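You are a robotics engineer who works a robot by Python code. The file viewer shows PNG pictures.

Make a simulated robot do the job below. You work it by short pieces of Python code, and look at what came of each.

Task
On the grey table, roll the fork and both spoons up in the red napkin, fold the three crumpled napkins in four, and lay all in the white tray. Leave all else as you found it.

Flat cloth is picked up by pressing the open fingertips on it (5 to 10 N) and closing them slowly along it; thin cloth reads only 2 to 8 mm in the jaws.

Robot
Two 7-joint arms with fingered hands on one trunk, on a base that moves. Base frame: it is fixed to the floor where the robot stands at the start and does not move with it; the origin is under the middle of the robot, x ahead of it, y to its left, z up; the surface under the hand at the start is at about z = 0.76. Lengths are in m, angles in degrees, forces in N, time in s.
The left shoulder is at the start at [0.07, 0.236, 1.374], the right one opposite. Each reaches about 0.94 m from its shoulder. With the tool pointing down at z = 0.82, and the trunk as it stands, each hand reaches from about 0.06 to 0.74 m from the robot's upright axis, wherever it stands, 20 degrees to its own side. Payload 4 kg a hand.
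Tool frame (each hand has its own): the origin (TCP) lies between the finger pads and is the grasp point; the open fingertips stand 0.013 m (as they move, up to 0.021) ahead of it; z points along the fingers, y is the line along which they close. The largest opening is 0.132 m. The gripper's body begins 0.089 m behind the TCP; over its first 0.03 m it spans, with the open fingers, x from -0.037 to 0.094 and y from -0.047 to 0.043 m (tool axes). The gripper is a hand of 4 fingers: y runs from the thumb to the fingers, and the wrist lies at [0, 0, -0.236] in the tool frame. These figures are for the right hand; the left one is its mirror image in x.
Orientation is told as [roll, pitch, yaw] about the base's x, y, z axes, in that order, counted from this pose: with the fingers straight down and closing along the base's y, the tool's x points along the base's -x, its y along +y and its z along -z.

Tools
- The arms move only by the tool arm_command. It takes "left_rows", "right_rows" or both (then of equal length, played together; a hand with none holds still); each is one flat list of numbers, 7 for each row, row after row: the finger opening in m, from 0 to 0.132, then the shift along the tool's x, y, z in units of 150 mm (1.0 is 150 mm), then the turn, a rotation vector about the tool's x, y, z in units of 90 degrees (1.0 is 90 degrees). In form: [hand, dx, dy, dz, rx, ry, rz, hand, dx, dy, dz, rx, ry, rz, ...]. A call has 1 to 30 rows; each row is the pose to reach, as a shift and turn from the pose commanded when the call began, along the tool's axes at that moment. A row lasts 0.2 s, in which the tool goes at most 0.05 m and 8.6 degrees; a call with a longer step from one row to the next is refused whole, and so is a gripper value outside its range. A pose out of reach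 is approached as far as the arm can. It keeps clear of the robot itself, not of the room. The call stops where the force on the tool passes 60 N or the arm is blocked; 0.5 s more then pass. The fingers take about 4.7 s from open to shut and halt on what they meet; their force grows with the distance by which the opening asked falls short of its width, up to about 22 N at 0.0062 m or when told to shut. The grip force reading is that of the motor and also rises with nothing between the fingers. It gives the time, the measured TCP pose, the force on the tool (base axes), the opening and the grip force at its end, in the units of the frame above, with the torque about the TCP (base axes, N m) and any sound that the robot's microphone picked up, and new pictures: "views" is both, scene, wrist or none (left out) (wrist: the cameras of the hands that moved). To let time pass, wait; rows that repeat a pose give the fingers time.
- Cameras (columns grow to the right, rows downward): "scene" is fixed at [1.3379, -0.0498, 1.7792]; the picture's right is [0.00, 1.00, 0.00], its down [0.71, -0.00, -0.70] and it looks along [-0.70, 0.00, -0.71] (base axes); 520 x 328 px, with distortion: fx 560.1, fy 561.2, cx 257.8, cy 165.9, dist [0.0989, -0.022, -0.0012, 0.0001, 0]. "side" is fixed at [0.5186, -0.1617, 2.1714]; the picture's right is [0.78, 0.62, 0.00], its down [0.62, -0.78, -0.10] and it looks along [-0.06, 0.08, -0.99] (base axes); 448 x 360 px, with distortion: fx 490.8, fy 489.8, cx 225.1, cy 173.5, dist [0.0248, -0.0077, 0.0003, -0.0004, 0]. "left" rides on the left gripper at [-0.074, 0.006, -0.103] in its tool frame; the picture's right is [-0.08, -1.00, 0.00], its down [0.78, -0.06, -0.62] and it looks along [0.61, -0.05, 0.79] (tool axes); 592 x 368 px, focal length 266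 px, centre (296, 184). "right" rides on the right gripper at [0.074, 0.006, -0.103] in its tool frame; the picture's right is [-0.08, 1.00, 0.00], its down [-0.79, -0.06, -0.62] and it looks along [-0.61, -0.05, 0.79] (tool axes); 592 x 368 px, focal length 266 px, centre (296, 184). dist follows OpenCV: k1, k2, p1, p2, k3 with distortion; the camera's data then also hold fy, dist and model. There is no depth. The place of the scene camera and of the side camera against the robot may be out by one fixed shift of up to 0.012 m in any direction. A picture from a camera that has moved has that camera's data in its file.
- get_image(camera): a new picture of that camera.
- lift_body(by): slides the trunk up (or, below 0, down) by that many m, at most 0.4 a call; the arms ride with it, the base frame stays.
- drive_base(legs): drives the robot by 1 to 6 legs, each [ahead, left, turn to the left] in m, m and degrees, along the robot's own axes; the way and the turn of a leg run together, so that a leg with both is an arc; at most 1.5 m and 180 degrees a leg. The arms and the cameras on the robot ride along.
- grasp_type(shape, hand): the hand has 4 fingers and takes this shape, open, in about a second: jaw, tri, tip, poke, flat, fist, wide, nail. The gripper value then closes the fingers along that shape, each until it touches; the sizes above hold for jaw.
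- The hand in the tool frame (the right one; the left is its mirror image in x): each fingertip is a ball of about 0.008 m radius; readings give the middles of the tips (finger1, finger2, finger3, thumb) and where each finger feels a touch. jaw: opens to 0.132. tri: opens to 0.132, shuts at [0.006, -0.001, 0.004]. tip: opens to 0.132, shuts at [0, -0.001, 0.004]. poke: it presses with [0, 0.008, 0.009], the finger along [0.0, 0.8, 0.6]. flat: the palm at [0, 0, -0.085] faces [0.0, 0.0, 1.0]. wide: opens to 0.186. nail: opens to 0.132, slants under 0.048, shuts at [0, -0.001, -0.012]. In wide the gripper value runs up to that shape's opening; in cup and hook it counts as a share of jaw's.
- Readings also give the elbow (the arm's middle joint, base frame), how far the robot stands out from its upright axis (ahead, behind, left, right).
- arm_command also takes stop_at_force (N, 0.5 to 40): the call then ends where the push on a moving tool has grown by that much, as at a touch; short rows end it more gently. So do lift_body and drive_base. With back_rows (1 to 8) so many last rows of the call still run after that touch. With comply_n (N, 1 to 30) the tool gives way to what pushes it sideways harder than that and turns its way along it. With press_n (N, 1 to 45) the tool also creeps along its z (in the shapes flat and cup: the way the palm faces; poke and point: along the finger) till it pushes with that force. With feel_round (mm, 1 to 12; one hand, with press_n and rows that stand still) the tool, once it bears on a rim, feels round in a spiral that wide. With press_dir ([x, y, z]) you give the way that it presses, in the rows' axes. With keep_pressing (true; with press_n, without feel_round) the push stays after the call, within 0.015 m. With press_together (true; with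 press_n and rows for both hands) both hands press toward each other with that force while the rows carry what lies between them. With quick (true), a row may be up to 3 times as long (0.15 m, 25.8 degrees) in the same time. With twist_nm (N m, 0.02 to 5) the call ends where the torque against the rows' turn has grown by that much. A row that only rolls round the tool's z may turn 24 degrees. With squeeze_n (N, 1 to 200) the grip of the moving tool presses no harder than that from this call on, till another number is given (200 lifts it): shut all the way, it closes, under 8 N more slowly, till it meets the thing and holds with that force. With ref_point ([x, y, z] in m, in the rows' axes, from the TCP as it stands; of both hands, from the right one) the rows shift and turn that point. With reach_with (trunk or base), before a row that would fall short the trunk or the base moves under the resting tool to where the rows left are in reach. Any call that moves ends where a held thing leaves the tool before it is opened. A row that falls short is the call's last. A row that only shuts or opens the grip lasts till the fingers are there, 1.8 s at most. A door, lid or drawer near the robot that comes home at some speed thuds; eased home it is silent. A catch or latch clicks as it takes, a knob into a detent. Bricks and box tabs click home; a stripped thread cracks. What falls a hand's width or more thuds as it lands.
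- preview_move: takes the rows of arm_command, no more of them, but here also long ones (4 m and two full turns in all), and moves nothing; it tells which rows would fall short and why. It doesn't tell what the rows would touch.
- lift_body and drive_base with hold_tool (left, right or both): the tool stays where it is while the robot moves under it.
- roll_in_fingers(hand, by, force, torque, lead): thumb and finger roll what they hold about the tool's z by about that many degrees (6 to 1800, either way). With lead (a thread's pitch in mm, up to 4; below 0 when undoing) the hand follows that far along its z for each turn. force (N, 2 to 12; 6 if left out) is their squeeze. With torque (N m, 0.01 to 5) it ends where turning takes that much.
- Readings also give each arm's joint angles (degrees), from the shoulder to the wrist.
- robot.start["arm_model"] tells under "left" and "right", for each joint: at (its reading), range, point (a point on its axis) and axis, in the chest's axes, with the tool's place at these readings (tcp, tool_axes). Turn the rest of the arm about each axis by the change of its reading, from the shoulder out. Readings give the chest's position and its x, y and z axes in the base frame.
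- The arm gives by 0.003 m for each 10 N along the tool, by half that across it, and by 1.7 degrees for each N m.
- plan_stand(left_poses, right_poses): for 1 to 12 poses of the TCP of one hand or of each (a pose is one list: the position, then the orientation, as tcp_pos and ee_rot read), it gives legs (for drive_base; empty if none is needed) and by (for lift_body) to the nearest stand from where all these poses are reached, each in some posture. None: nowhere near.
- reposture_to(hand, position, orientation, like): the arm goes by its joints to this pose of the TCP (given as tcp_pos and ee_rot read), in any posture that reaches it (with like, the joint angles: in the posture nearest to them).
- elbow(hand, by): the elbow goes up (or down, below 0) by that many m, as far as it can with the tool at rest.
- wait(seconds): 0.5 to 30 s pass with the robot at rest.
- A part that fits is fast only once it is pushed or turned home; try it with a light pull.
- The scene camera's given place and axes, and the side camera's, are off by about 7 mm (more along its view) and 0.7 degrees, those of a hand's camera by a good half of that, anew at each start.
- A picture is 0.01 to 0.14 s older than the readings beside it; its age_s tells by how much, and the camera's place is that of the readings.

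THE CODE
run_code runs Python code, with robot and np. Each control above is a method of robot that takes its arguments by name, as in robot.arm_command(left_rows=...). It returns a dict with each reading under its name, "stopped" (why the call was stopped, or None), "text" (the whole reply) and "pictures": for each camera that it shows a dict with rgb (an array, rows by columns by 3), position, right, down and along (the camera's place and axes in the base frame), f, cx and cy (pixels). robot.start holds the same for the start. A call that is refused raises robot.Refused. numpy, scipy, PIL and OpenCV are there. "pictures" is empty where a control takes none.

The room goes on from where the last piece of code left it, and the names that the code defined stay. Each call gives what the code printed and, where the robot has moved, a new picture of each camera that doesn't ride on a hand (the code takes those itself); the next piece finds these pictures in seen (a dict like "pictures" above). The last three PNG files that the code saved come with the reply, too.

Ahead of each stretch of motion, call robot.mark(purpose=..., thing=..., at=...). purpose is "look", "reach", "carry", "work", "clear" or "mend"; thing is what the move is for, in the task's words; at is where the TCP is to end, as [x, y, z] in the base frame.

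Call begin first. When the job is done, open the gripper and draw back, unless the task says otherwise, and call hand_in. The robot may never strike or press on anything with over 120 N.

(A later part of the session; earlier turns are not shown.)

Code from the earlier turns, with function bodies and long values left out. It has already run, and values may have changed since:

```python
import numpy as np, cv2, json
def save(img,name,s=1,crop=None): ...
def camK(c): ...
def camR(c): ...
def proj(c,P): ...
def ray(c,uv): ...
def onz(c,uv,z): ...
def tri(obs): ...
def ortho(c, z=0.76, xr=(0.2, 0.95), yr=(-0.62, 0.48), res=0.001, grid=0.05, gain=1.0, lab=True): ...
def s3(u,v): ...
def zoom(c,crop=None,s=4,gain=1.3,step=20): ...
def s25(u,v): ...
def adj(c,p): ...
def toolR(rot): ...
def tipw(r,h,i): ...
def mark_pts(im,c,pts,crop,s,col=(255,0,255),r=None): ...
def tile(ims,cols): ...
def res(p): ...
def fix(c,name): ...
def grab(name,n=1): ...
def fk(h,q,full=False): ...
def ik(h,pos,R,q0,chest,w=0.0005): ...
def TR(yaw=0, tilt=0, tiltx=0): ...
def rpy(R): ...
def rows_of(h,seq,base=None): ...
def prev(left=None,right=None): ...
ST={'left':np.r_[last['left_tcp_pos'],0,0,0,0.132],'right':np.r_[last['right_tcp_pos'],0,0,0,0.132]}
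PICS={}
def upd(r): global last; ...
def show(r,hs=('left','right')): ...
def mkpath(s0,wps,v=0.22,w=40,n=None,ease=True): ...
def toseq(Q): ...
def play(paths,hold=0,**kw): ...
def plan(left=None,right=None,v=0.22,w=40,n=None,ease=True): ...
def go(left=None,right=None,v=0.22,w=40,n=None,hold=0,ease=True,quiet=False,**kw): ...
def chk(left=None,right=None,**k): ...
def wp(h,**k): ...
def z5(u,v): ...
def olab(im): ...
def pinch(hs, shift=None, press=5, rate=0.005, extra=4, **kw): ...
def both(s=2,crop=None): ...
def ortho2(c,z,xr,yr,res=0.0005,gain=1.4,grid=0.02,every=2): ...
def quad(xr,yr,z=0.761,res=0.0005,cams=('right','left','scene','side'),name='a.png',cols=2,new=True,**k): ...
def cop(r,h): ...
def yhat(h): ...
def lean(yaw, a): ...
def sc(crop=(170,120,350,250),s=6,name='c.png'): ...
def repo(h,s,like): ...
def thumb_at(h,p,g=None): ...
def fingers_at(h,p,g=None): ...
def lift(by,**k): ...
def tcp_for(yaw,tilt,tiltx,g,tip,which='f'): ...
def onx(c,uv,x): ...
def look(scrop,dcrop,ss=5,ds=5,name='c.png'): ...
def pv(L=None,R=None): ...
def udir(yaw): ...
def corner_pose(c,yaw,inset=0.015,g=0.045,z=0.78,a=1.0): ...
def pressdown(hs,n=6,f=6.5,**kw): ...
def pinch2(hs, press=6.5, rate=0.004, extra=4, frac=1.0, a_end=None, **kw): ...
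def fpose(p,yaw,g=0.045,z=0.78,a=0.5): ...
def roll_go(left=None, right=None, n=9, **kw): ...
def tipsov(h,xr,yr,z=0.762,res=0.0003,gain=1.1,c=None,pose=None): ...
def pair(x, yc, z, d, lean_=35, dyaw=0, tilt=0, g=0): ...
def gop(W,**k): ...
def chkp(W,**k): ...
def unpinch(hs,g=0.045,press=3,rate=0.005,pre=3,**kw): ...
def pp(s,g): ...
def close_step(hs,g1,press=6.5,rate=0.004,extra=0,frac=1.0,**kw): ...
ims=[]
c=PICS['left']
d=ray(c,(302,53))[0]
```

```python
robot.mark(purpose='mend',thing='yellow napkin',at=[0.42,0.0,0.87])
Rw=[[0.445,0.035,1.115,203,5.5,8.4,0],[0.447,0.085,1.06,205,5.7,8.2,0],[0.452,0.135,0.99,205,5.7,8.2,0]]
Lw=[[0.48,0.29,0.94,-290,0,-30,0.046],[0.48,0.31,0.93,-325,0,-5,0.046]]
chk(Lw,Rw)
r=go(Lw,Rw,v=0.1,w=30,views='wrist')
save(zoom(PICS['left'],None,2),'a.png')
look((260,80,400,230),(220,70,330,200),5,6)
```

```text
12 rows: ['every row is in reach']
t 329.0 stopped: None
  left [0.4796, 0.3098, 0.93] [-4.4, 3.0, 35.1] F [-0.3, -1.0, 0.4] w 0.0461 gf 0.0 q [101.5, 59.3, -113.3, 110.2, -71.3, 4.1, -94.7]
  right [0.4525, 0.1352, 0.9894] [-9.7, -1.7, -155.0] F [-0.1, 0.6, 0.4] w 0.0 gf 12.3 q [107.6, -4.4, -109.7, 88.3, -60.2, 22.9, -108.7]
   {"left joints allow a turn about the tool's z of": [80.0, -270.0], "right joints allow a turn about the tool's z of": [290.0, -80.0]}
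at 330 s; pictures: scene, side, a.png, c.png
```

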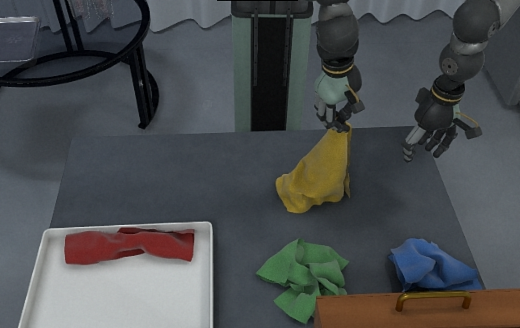

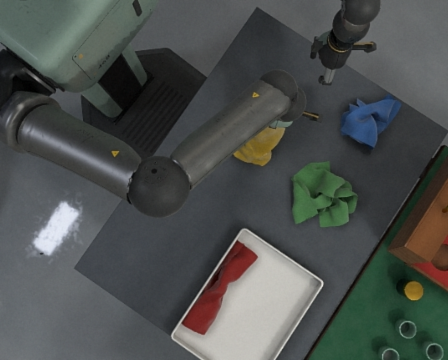

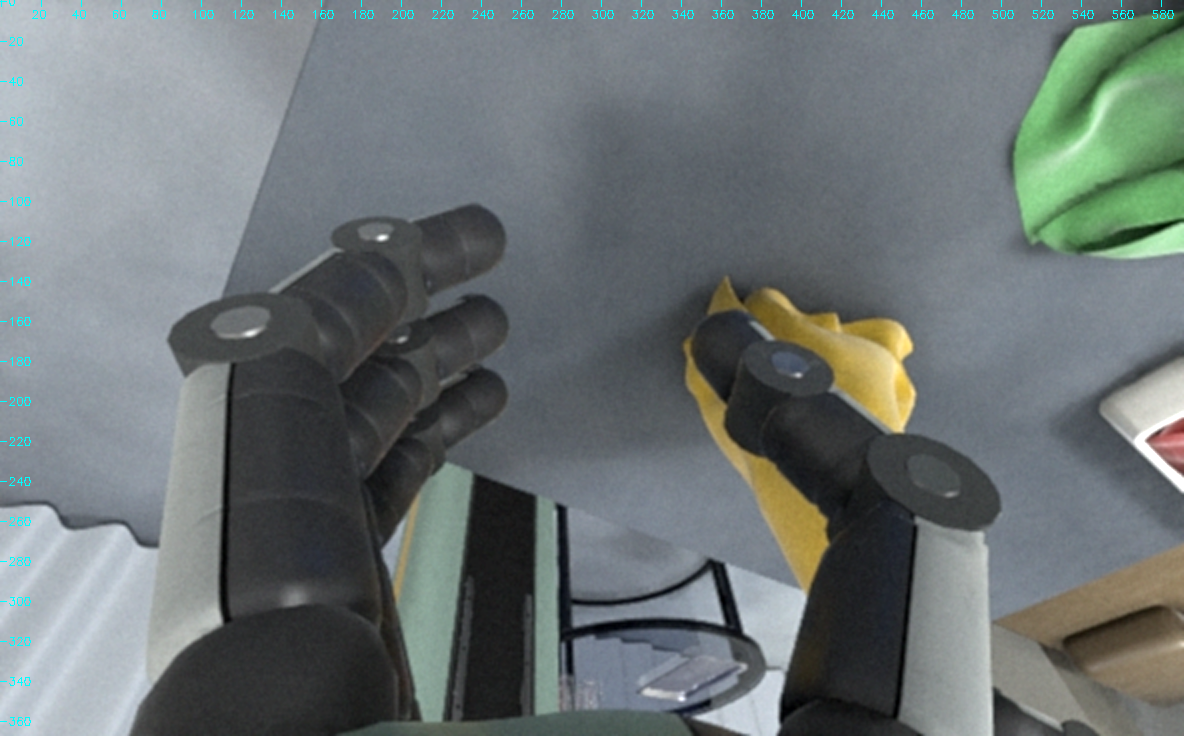

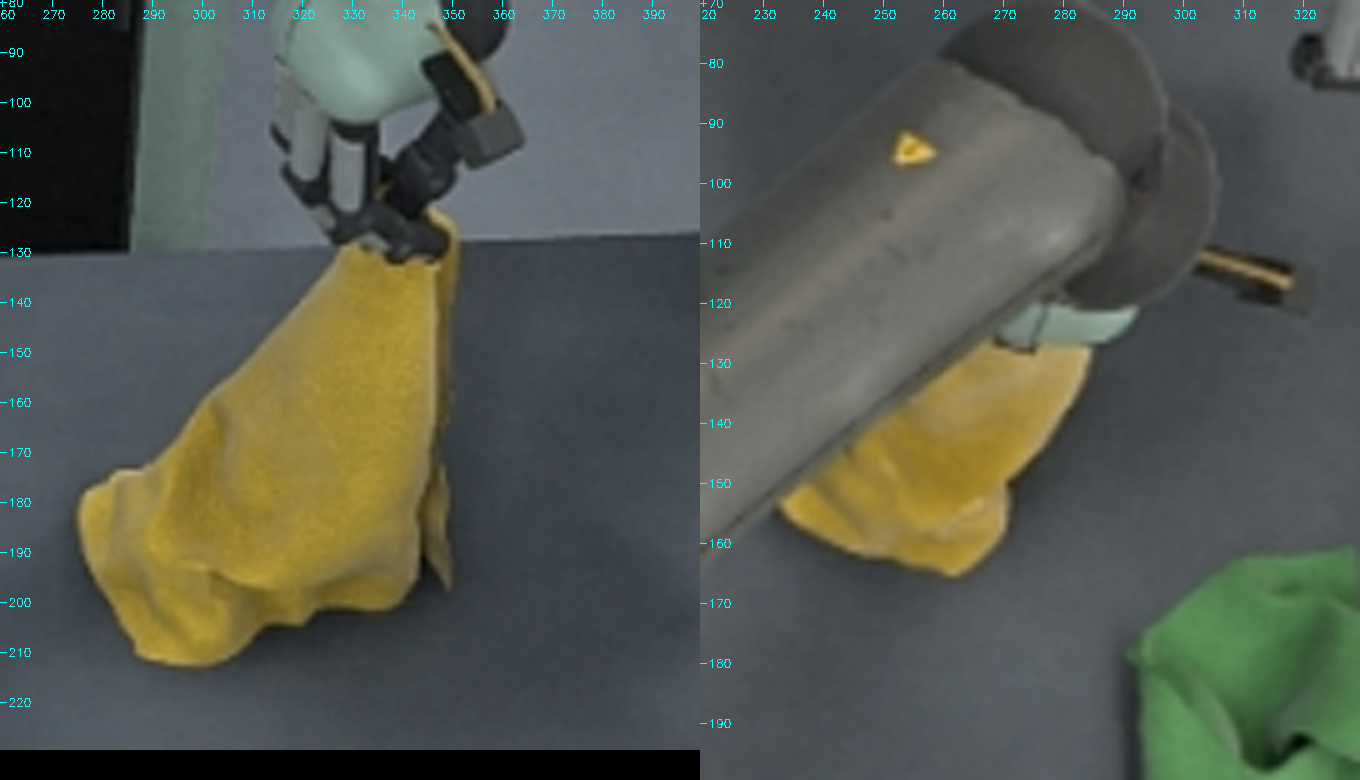

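```python
Rw=[[0.45,0.125,0.965,205,5.7,8.2,0],[0.44,0.075,0.92,205,4,10,0],[0.43,0.01,0.875,205,2,14,0]]
r=go(right=Rw,v=0.1,w=30,views='wrist')
PICS['left']=grab('left',1)
both()
quad((0.32,0.60),(-0.08,0.26),0.763,0.0005,name='b.png',gain=1.3)
```

```text
t 332.1 stopped: None
  right [0.4301, 0.0105, 0.8749] [-13.7, 4.0, -155.0] F [0.4, 0.4, 0.5] w 0.0 gf 11.7 q [98.6, 16.8, -121.2, 109.5, -46.1, 0.8, -115.7]
   {"right joints allow a turn about the tool's z of": [300.0, -70.0]}
at 332 s; pictures: scene, side, a.png, b.png
```

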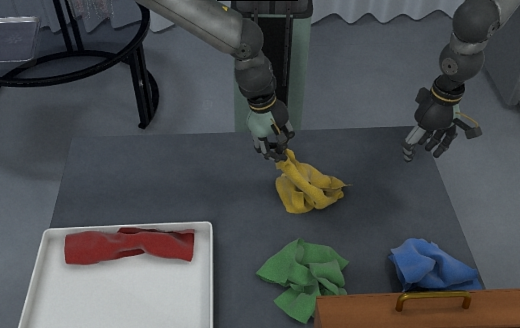

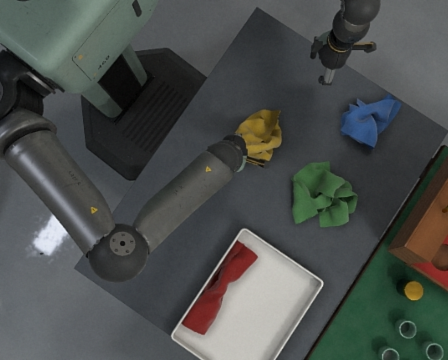

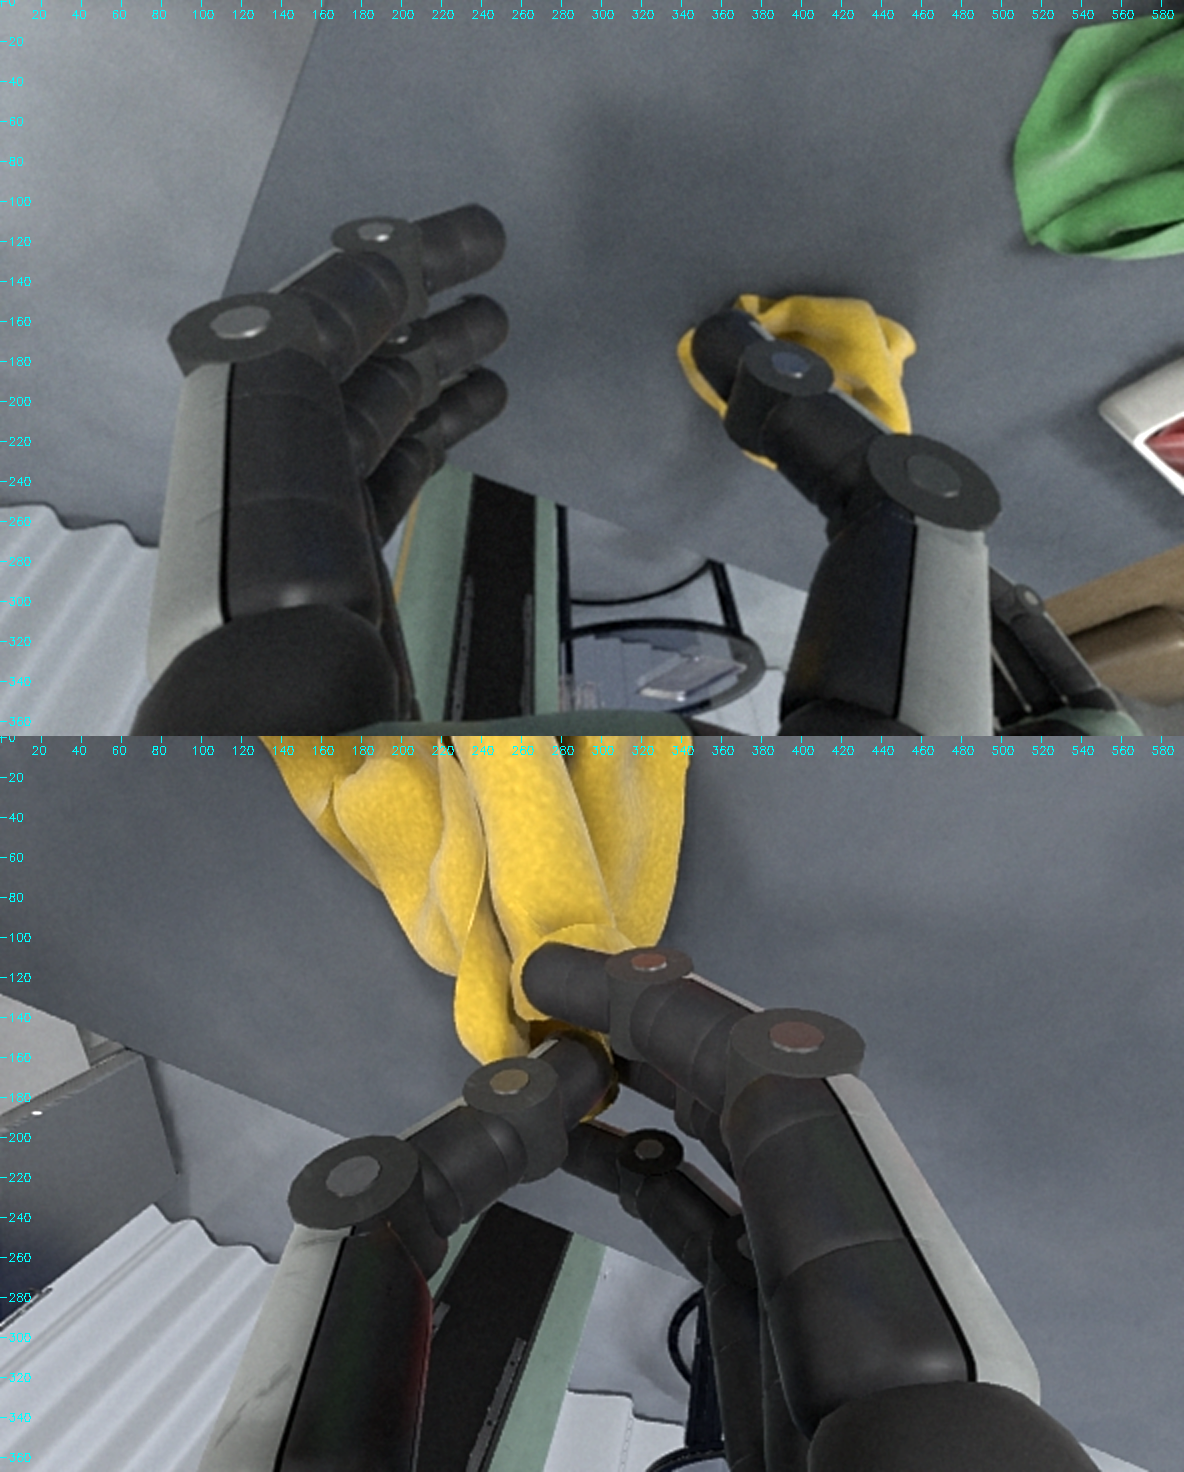

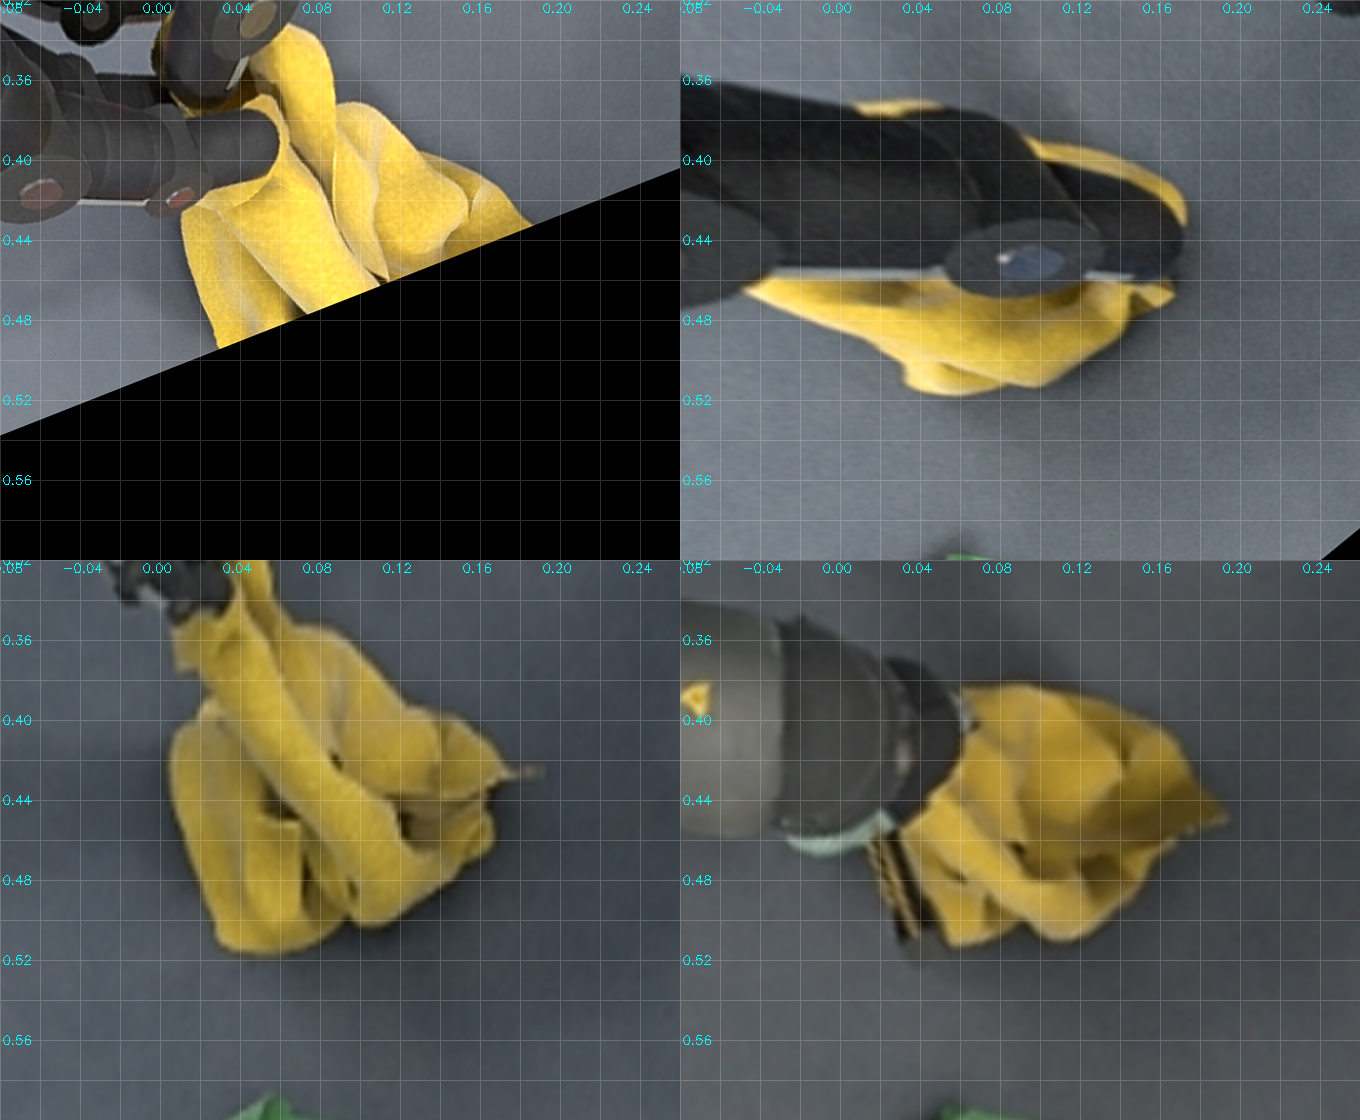

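```python
robot.mark(purpose='reach',thing='yellow napkin',at=[0.45,0.18,0.79])
Lw=[[0.452,0.235,0.845,-270,0,-25,0.04]]
chk(Lw)
r=go(Lw,views='wrist')
save(zoom(PICS['left'],None,2),'a.png')
look((290,150,370,220),(235,95,300,170),9,9)
```

```text
10 rows: ['every row is in reach']
t 334.5 stopped: None
  left [0.4522, 0.2352, 0.8452] [0.1, 24.9, 90.0] F [-0.3, -1.0, 0.3] w 0.0402 gf 0.1 q [83.1, 62.7, -110.4, 108.4, -48.5, 7.0, -46.9]
   {"left joints allow a turn about the tool's z of": [130.0, -220.0]}
at 335 s; pictures: scene, side, a.png, c.png
```

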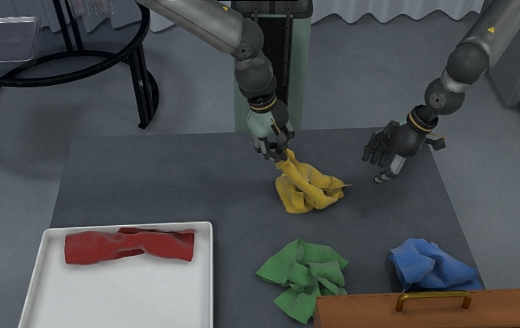

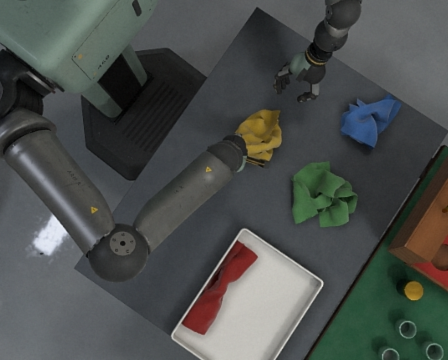

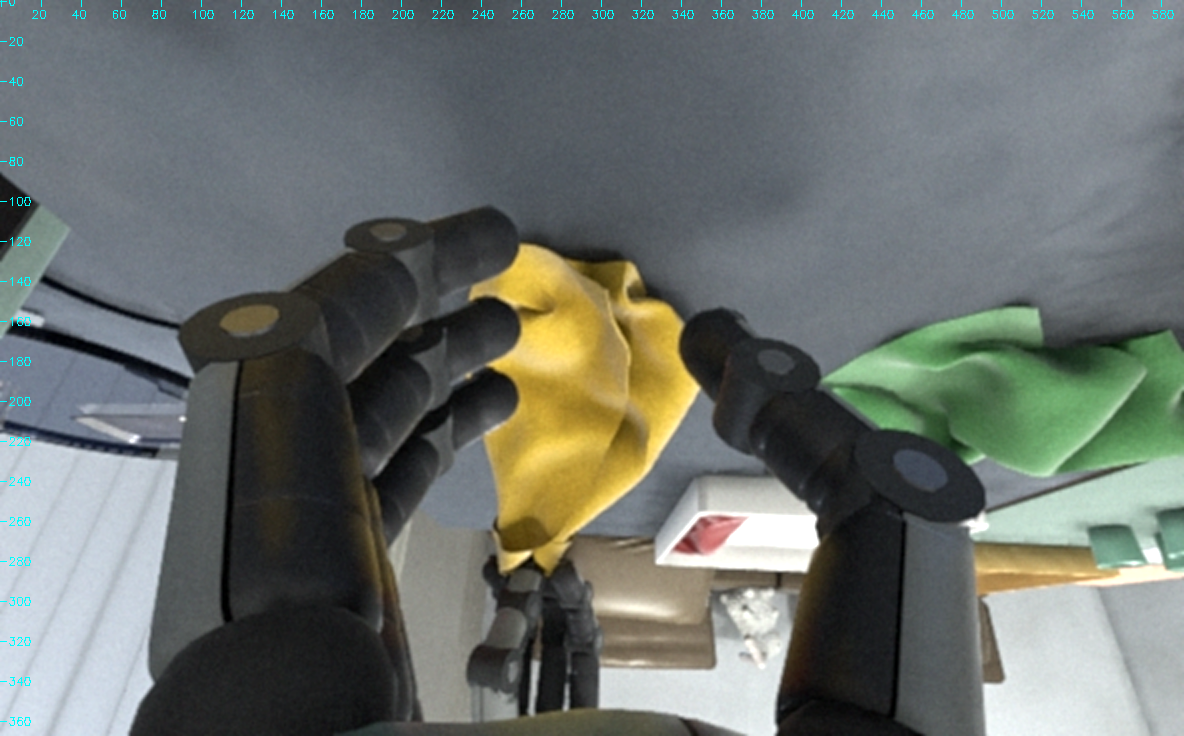

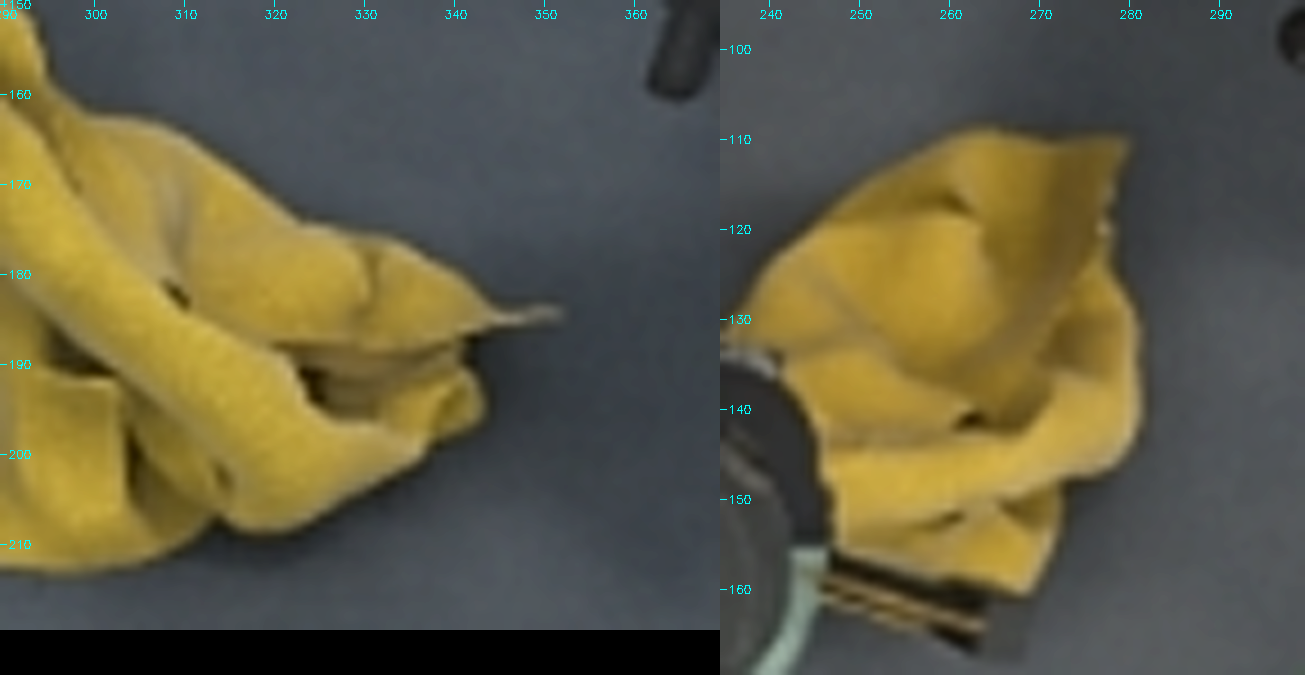

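```python
PICS['left']=grab('left',3)
save(zoom(PICS['left'],(230,105,360,225),9,1.2,10),'a.png')
print(tri([(PICS['scene'],(352,184.3)),(PICS['side'],(279.7,109.8))]))
p=tri([(PICS['scene'],(352,184.3)),(PICS['side'],(279.7,109.8))])[0]; print(proj(PICS['left'],p))
for a,b in [((335,187),(276,123)),((322,187.5),(266,135)),((333,176),(262,109))]:
    p,e=tri([(PICS['scene'],a),(PICS['side'],b)]); print(p,e,proj(PICS['left'],p))
```

```text
(array([0.44925672, 0.18587678, 0.78963336]), [0.0008106893065295509, 0.0008106893065294896])
[[290.5160837  139.54421747]]
[0.46451799 0.14542121 0.79691986] [0.0026417174613237505, 0.0026417174613237353] [[305.54646478 175.87564822]]
[0.46254161 0.10889504 0.79085195] [0.004299042654831298, 0.0042990426548313] [[300.02768721 188.02414478]]
[0.40715566 0.15324181 0.77456891] [0.007600383935526352, 0.007600383935526378] [[240.74015263 144.68816795]]
at 335 s; pictures: a.png
```

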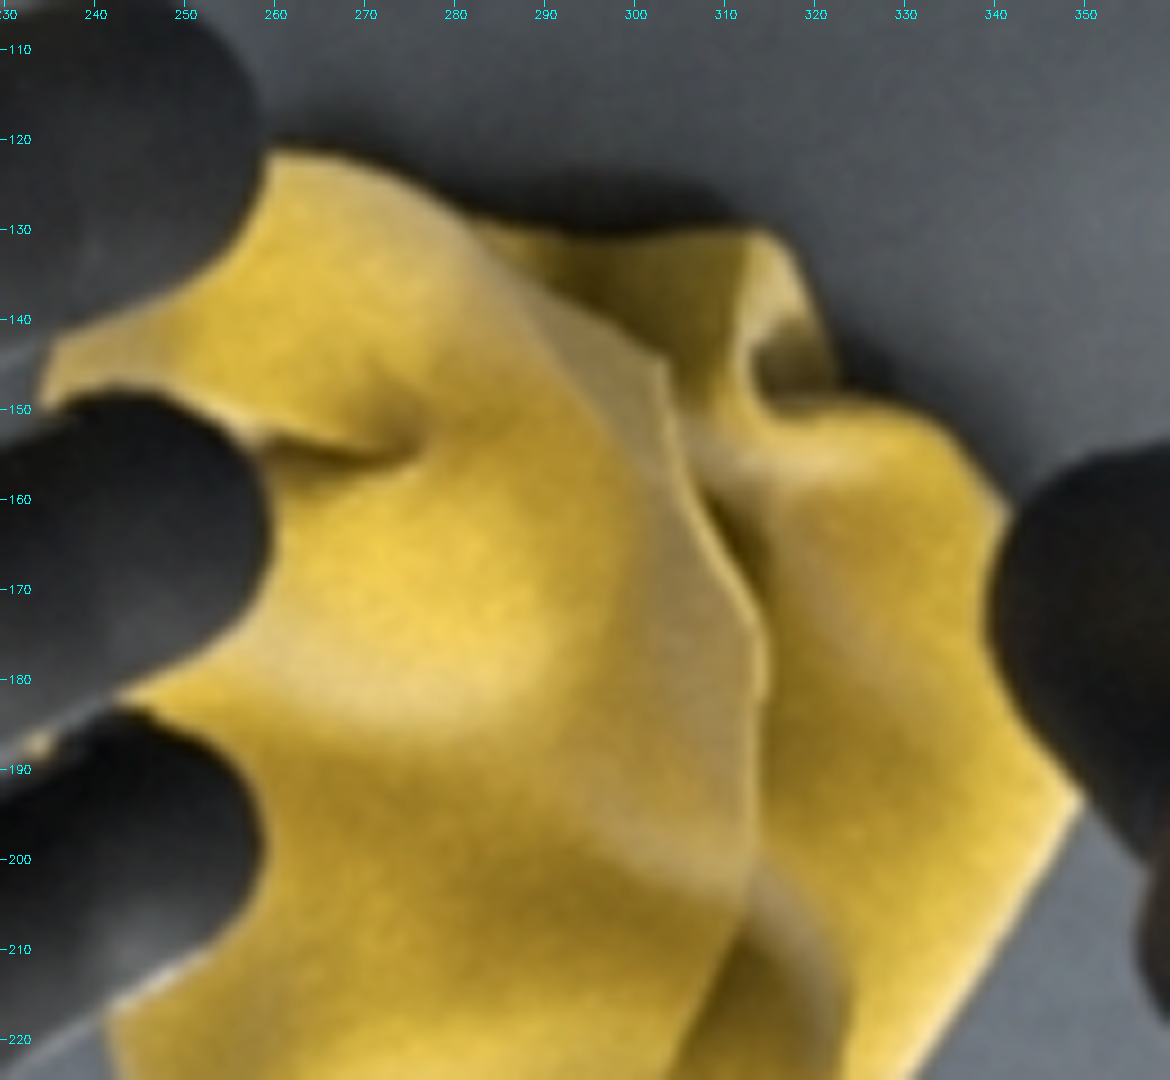

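```python
Lw=[[0.451,0.195,0.803,-270,0,-22,0.03],[0.451,0.163,0.789,-270,0,-20,0.03]]
r=go(Lw,v=0.08,views='wrist')
save(zoom(PICS['left'],(150,60,450,280),4,1.2,20),'a.png')
sc((290,140,390,220),9)
```

```text
t 336.5 stopped: None
  left [0.451, 0.1629, 0.7884] [-0.2, 20.2, 89.7] F [-0.1, -1.0, 0.5] w 0.0298 gf 0.0 q [76.2, 49.0, -110.3, 105.3, -46.0, -4.3, -39.4]
   {"left joints allow a turn about the tool's z of": [140.0, -220.0]}
at 337 s; pictures: scene, side, a.png, c.png
```

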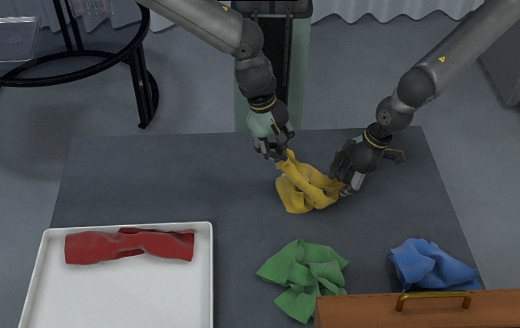

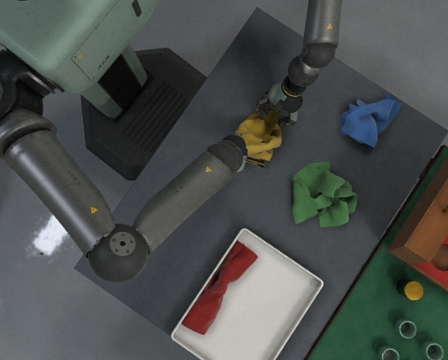

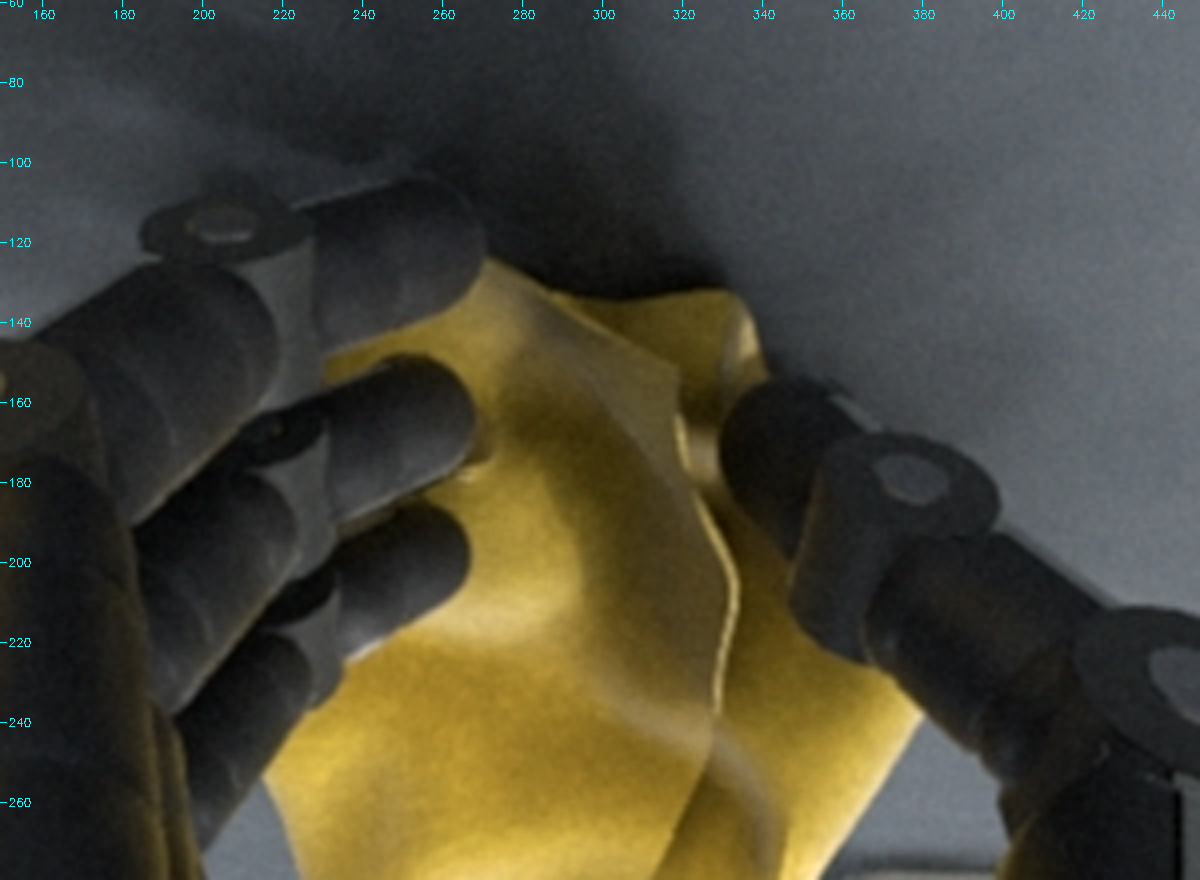

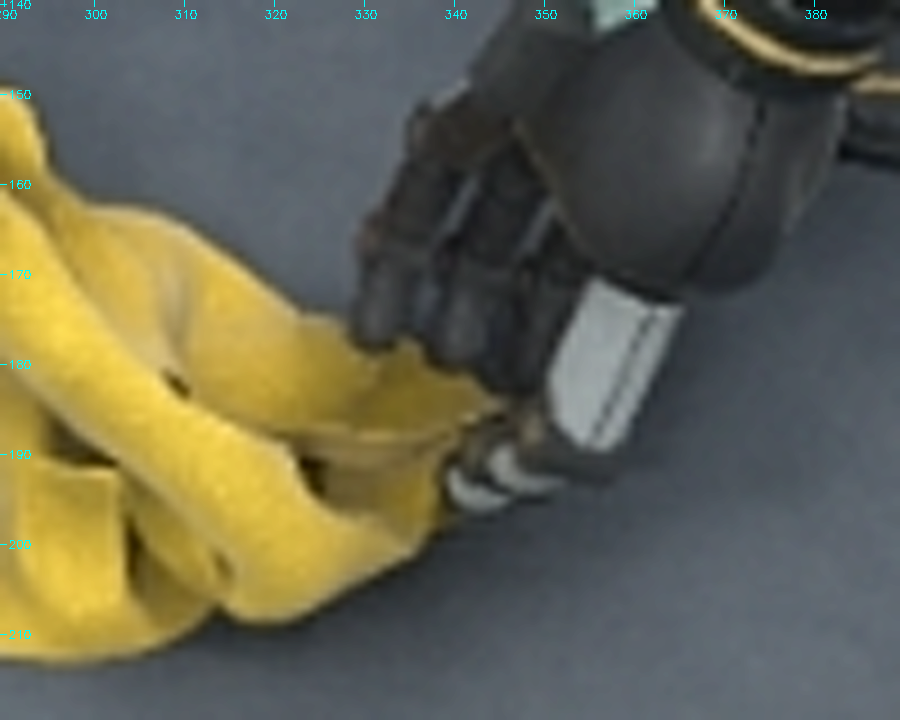

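```python
def close_air(hs,shift=None,rate=0.006,extra=3,sq=14,**kw):
    n=int(np.ceil(max(ST[h][6] for h in hs)/rate)); ps={}
    for h in hs:
        Q=np.tile(ST[h],(n+extra,1)); u=np.minimum(np.arange(1,n+extra+1)/n,1); Q[:,6]=ST[h][6]*(1-u)
        if shift and h in shift: Q[:,:3]+=u[:,None]*np.array(shift[h])
        ps[h]=Q
    r=play(ps,squeeze_n=sq,**kw); show(r,hs); return r
r=close_air(['left'],{'left':(-0.008,-0.004,-0.002)},views='wrist')
save(zoom(PICS['left'],(150,60,450,280),4,1.2,20),'a.png')
sc((290,140,390,220),9)
```

```text
t 338.6 stopped: None
  left [0.4432, 0.1595, 0.7876] [-0.1, 19.8, 90.2] F [0.0, -1.2, 0.3] w 0.0 gf 4.3 q [77.2, 48.7, -112.0, 106.9, -45.2, -5.6, -37.5]
   {'left_mean force': [-0.1, -1.07, 0.3], 'right_mean force': [0.27, 0.72, 0.29], "left joints allow a turn about the tool's z of": [140.0, -220.0]}
at 339 s; pictures: scene, side, a.png, c.png
```

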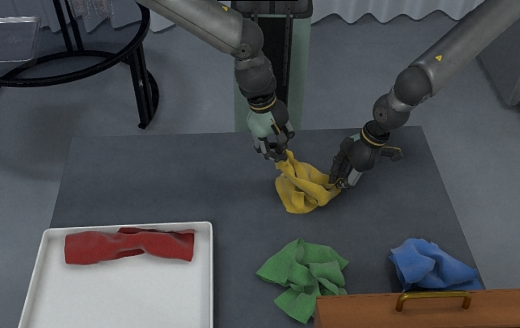

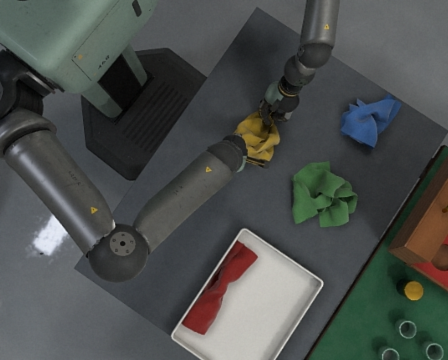

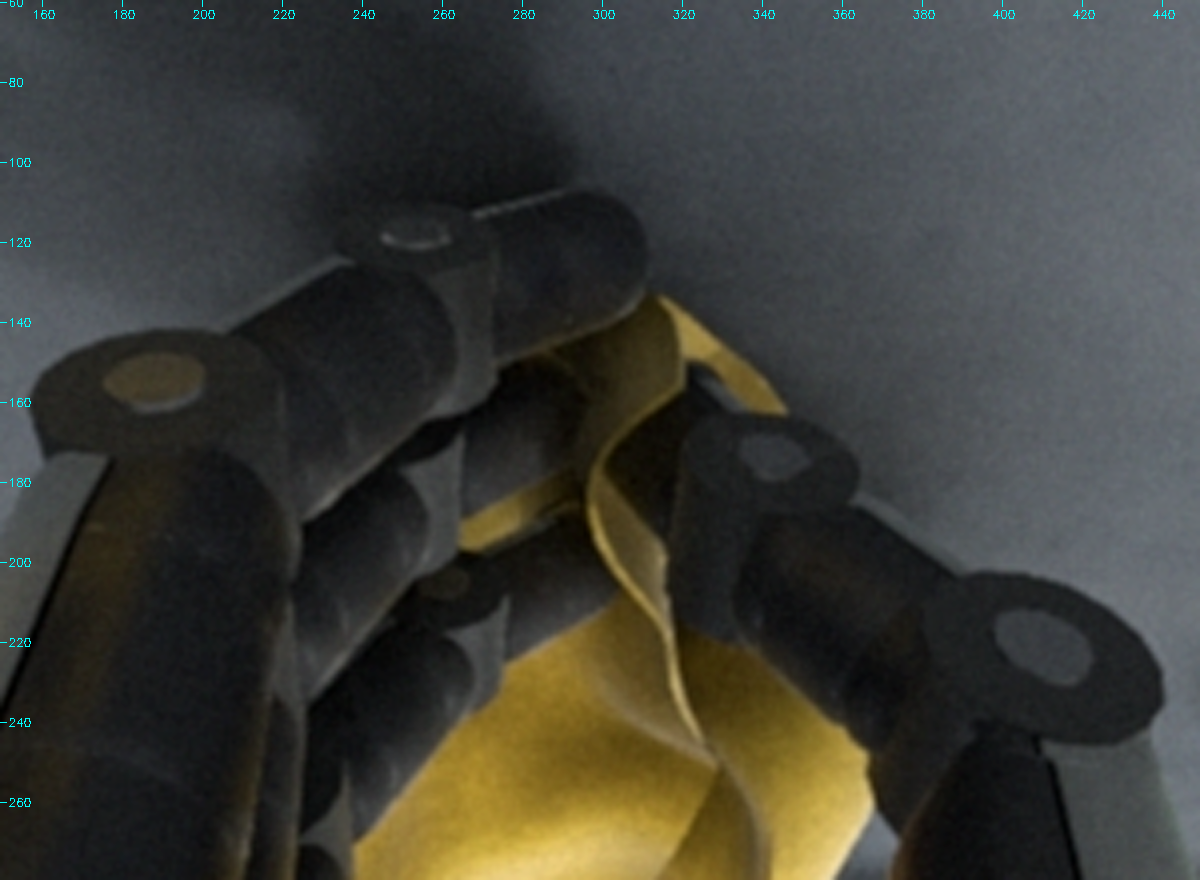

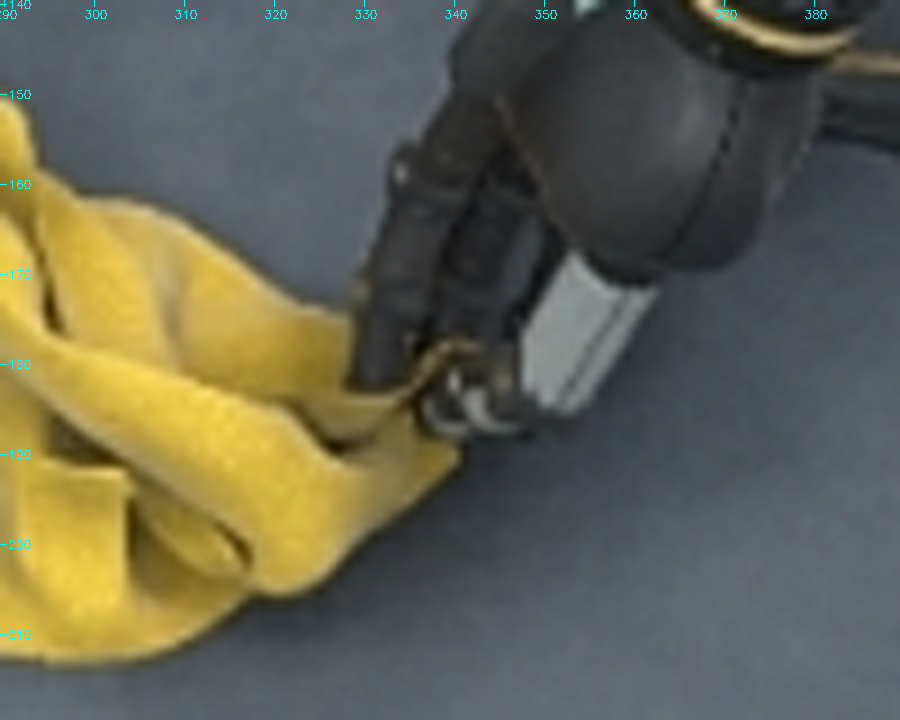

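```python
robot.mark(purpose='work',thing='yellow napkin',at=[0.46,0.09,0.93])
Lw=[wp('left',dz=0.006),wp('left',z=0.83,y=0.172),[0.46,0.185,0.93,-270,0,-28,0]]
Rw=[wp('right',dz=0.003,yaw=200),[0.435,0.008,0.89,175,1,16,0],[0.46,0.0,0.92,125,0,24,0]]
r=go(Lw,Rw,v=0.12,views='wrist')
both()
sc((230,80,400,230),6)
```

```text
t 342.3 stopped: None
  left [0.4598, 0.1844, 0.9297] [0.3, 28.0, 90.0] F [-0.2, -1.2, 0.3] w 0.0 gf 13.5 q [89.1, 61.6, -103.9, 115.2, -54.6, 10.4, -36.4]
  right [0.4604, -0.0005, 0.9198] [-14.4, -19.4, 127.7] F [0.6, 0.8, 0.6] w 0.0 gf 11.5 q [91.9, 31.1, -107.9, 111.6, -49.9, -0.2, -46.7]
   {"left joints allow a turn about the tool's z of": [140.0, -210.0], "right joints allow a turn about the tool's z of": [230.0, -140.0]}
at 343 s; pictures: scene, side, a.png, c.png
```

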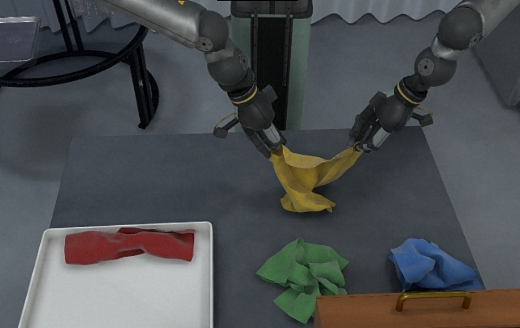

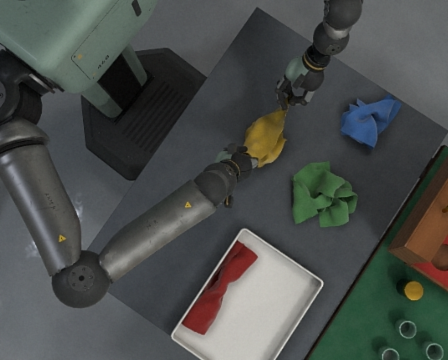

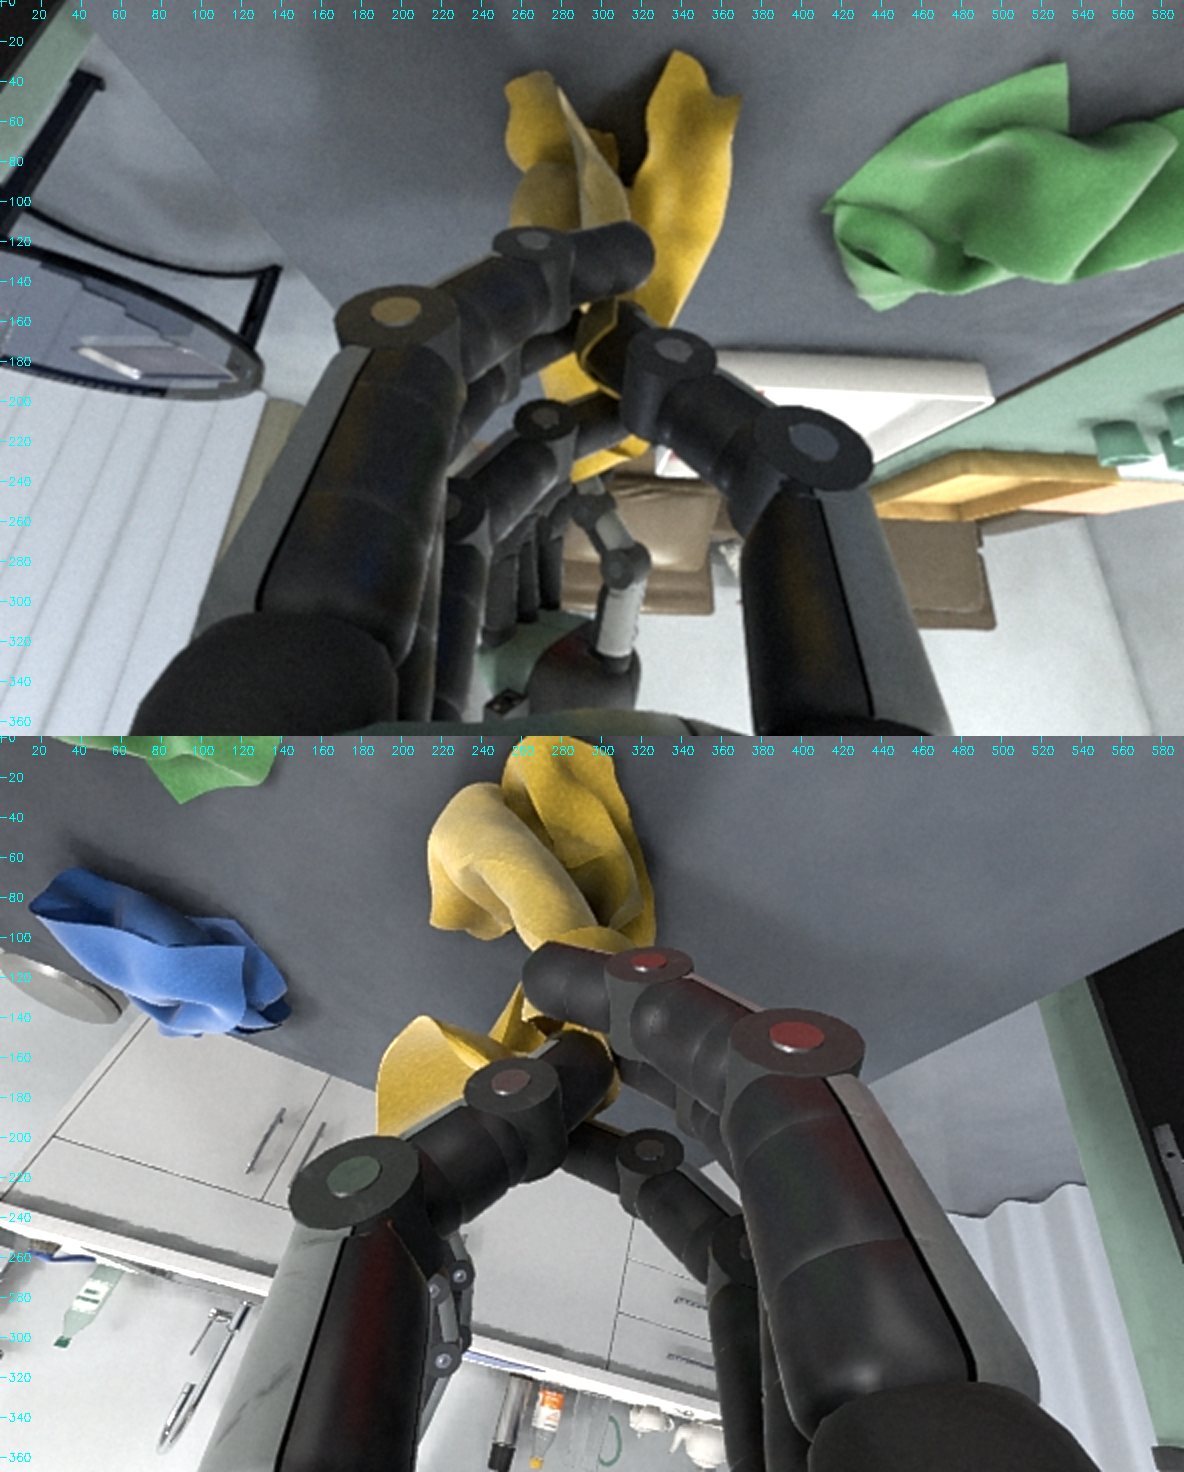

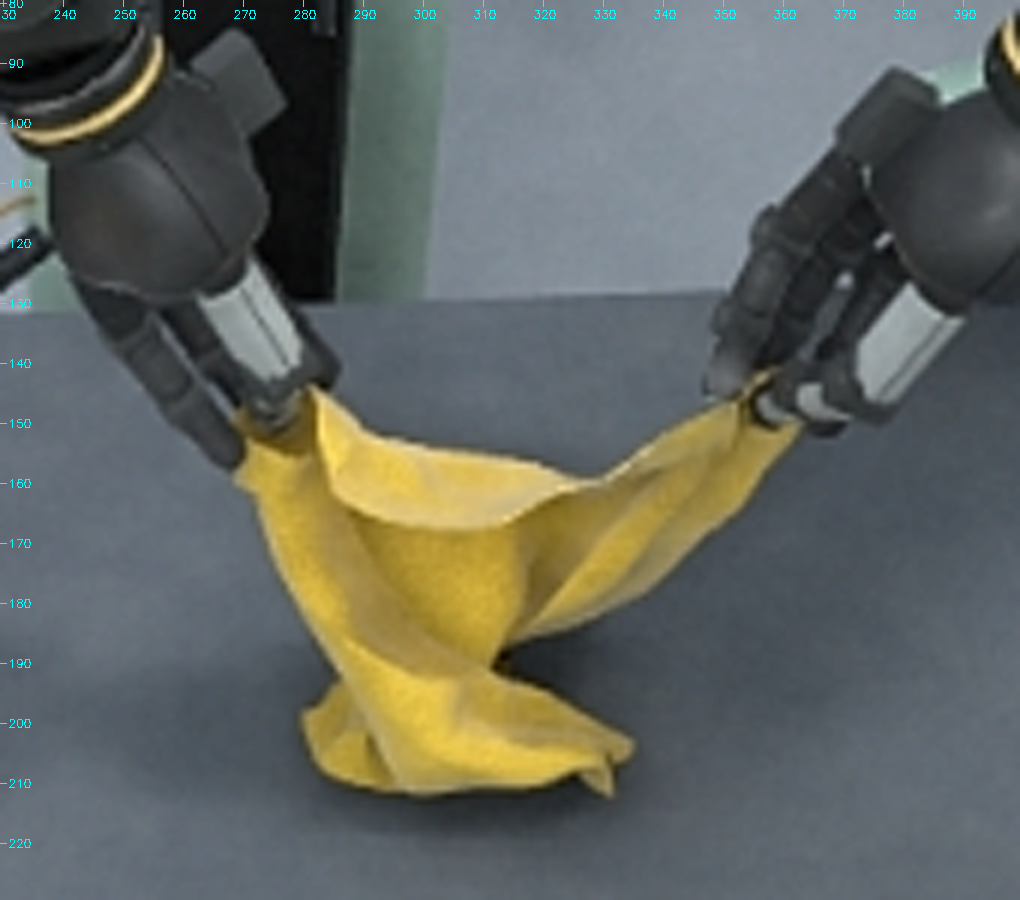

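```python
Lw=[[0.49,0.185,1.01,-270,0,-30,0],[0.53,0.182,1.085,-270,0,-30,0]]
Rw=[[0.49,-0.01,0.99,100,0,31,0],[0.53,-0.018,1.06,90,0,35,0]]
r=go(Lw,Rw,v=0.15,hold=3,views='wrist')
sc((220,60,420,240),5)
```

```text
t 345.1 stopped: None
  left [0.5302, 0.1819, 1.0856] [-0.2, 29.8, 89.9] F [-0.2, -1.4, 0.1] w 0.0 gf 13.9 q [105.3, 55.6, -98.0, 104.5, -67.4, 27.7, -33.8]
  right [0.5293, -0.0185, 1.0601] [-0.2, -35.2, 90.0] F [0.4, 0.3, 0.2] w 0.0 gf 12.2 q [97.0, 39.9, -94.5, 105.5, -54.9, 17.8, -17.6]
   {'left_mean force': [-0.14, -1.34, 0.1], 'right_mean force': [0.51, 0.81, 0.48], "left joints allow a turn about the tool's z of": [140.0, -210.0], "right joints allow a turn about the tool's z of": [200.0, -170.0]}
at 345 s; pictures: scene, side, c.png
```

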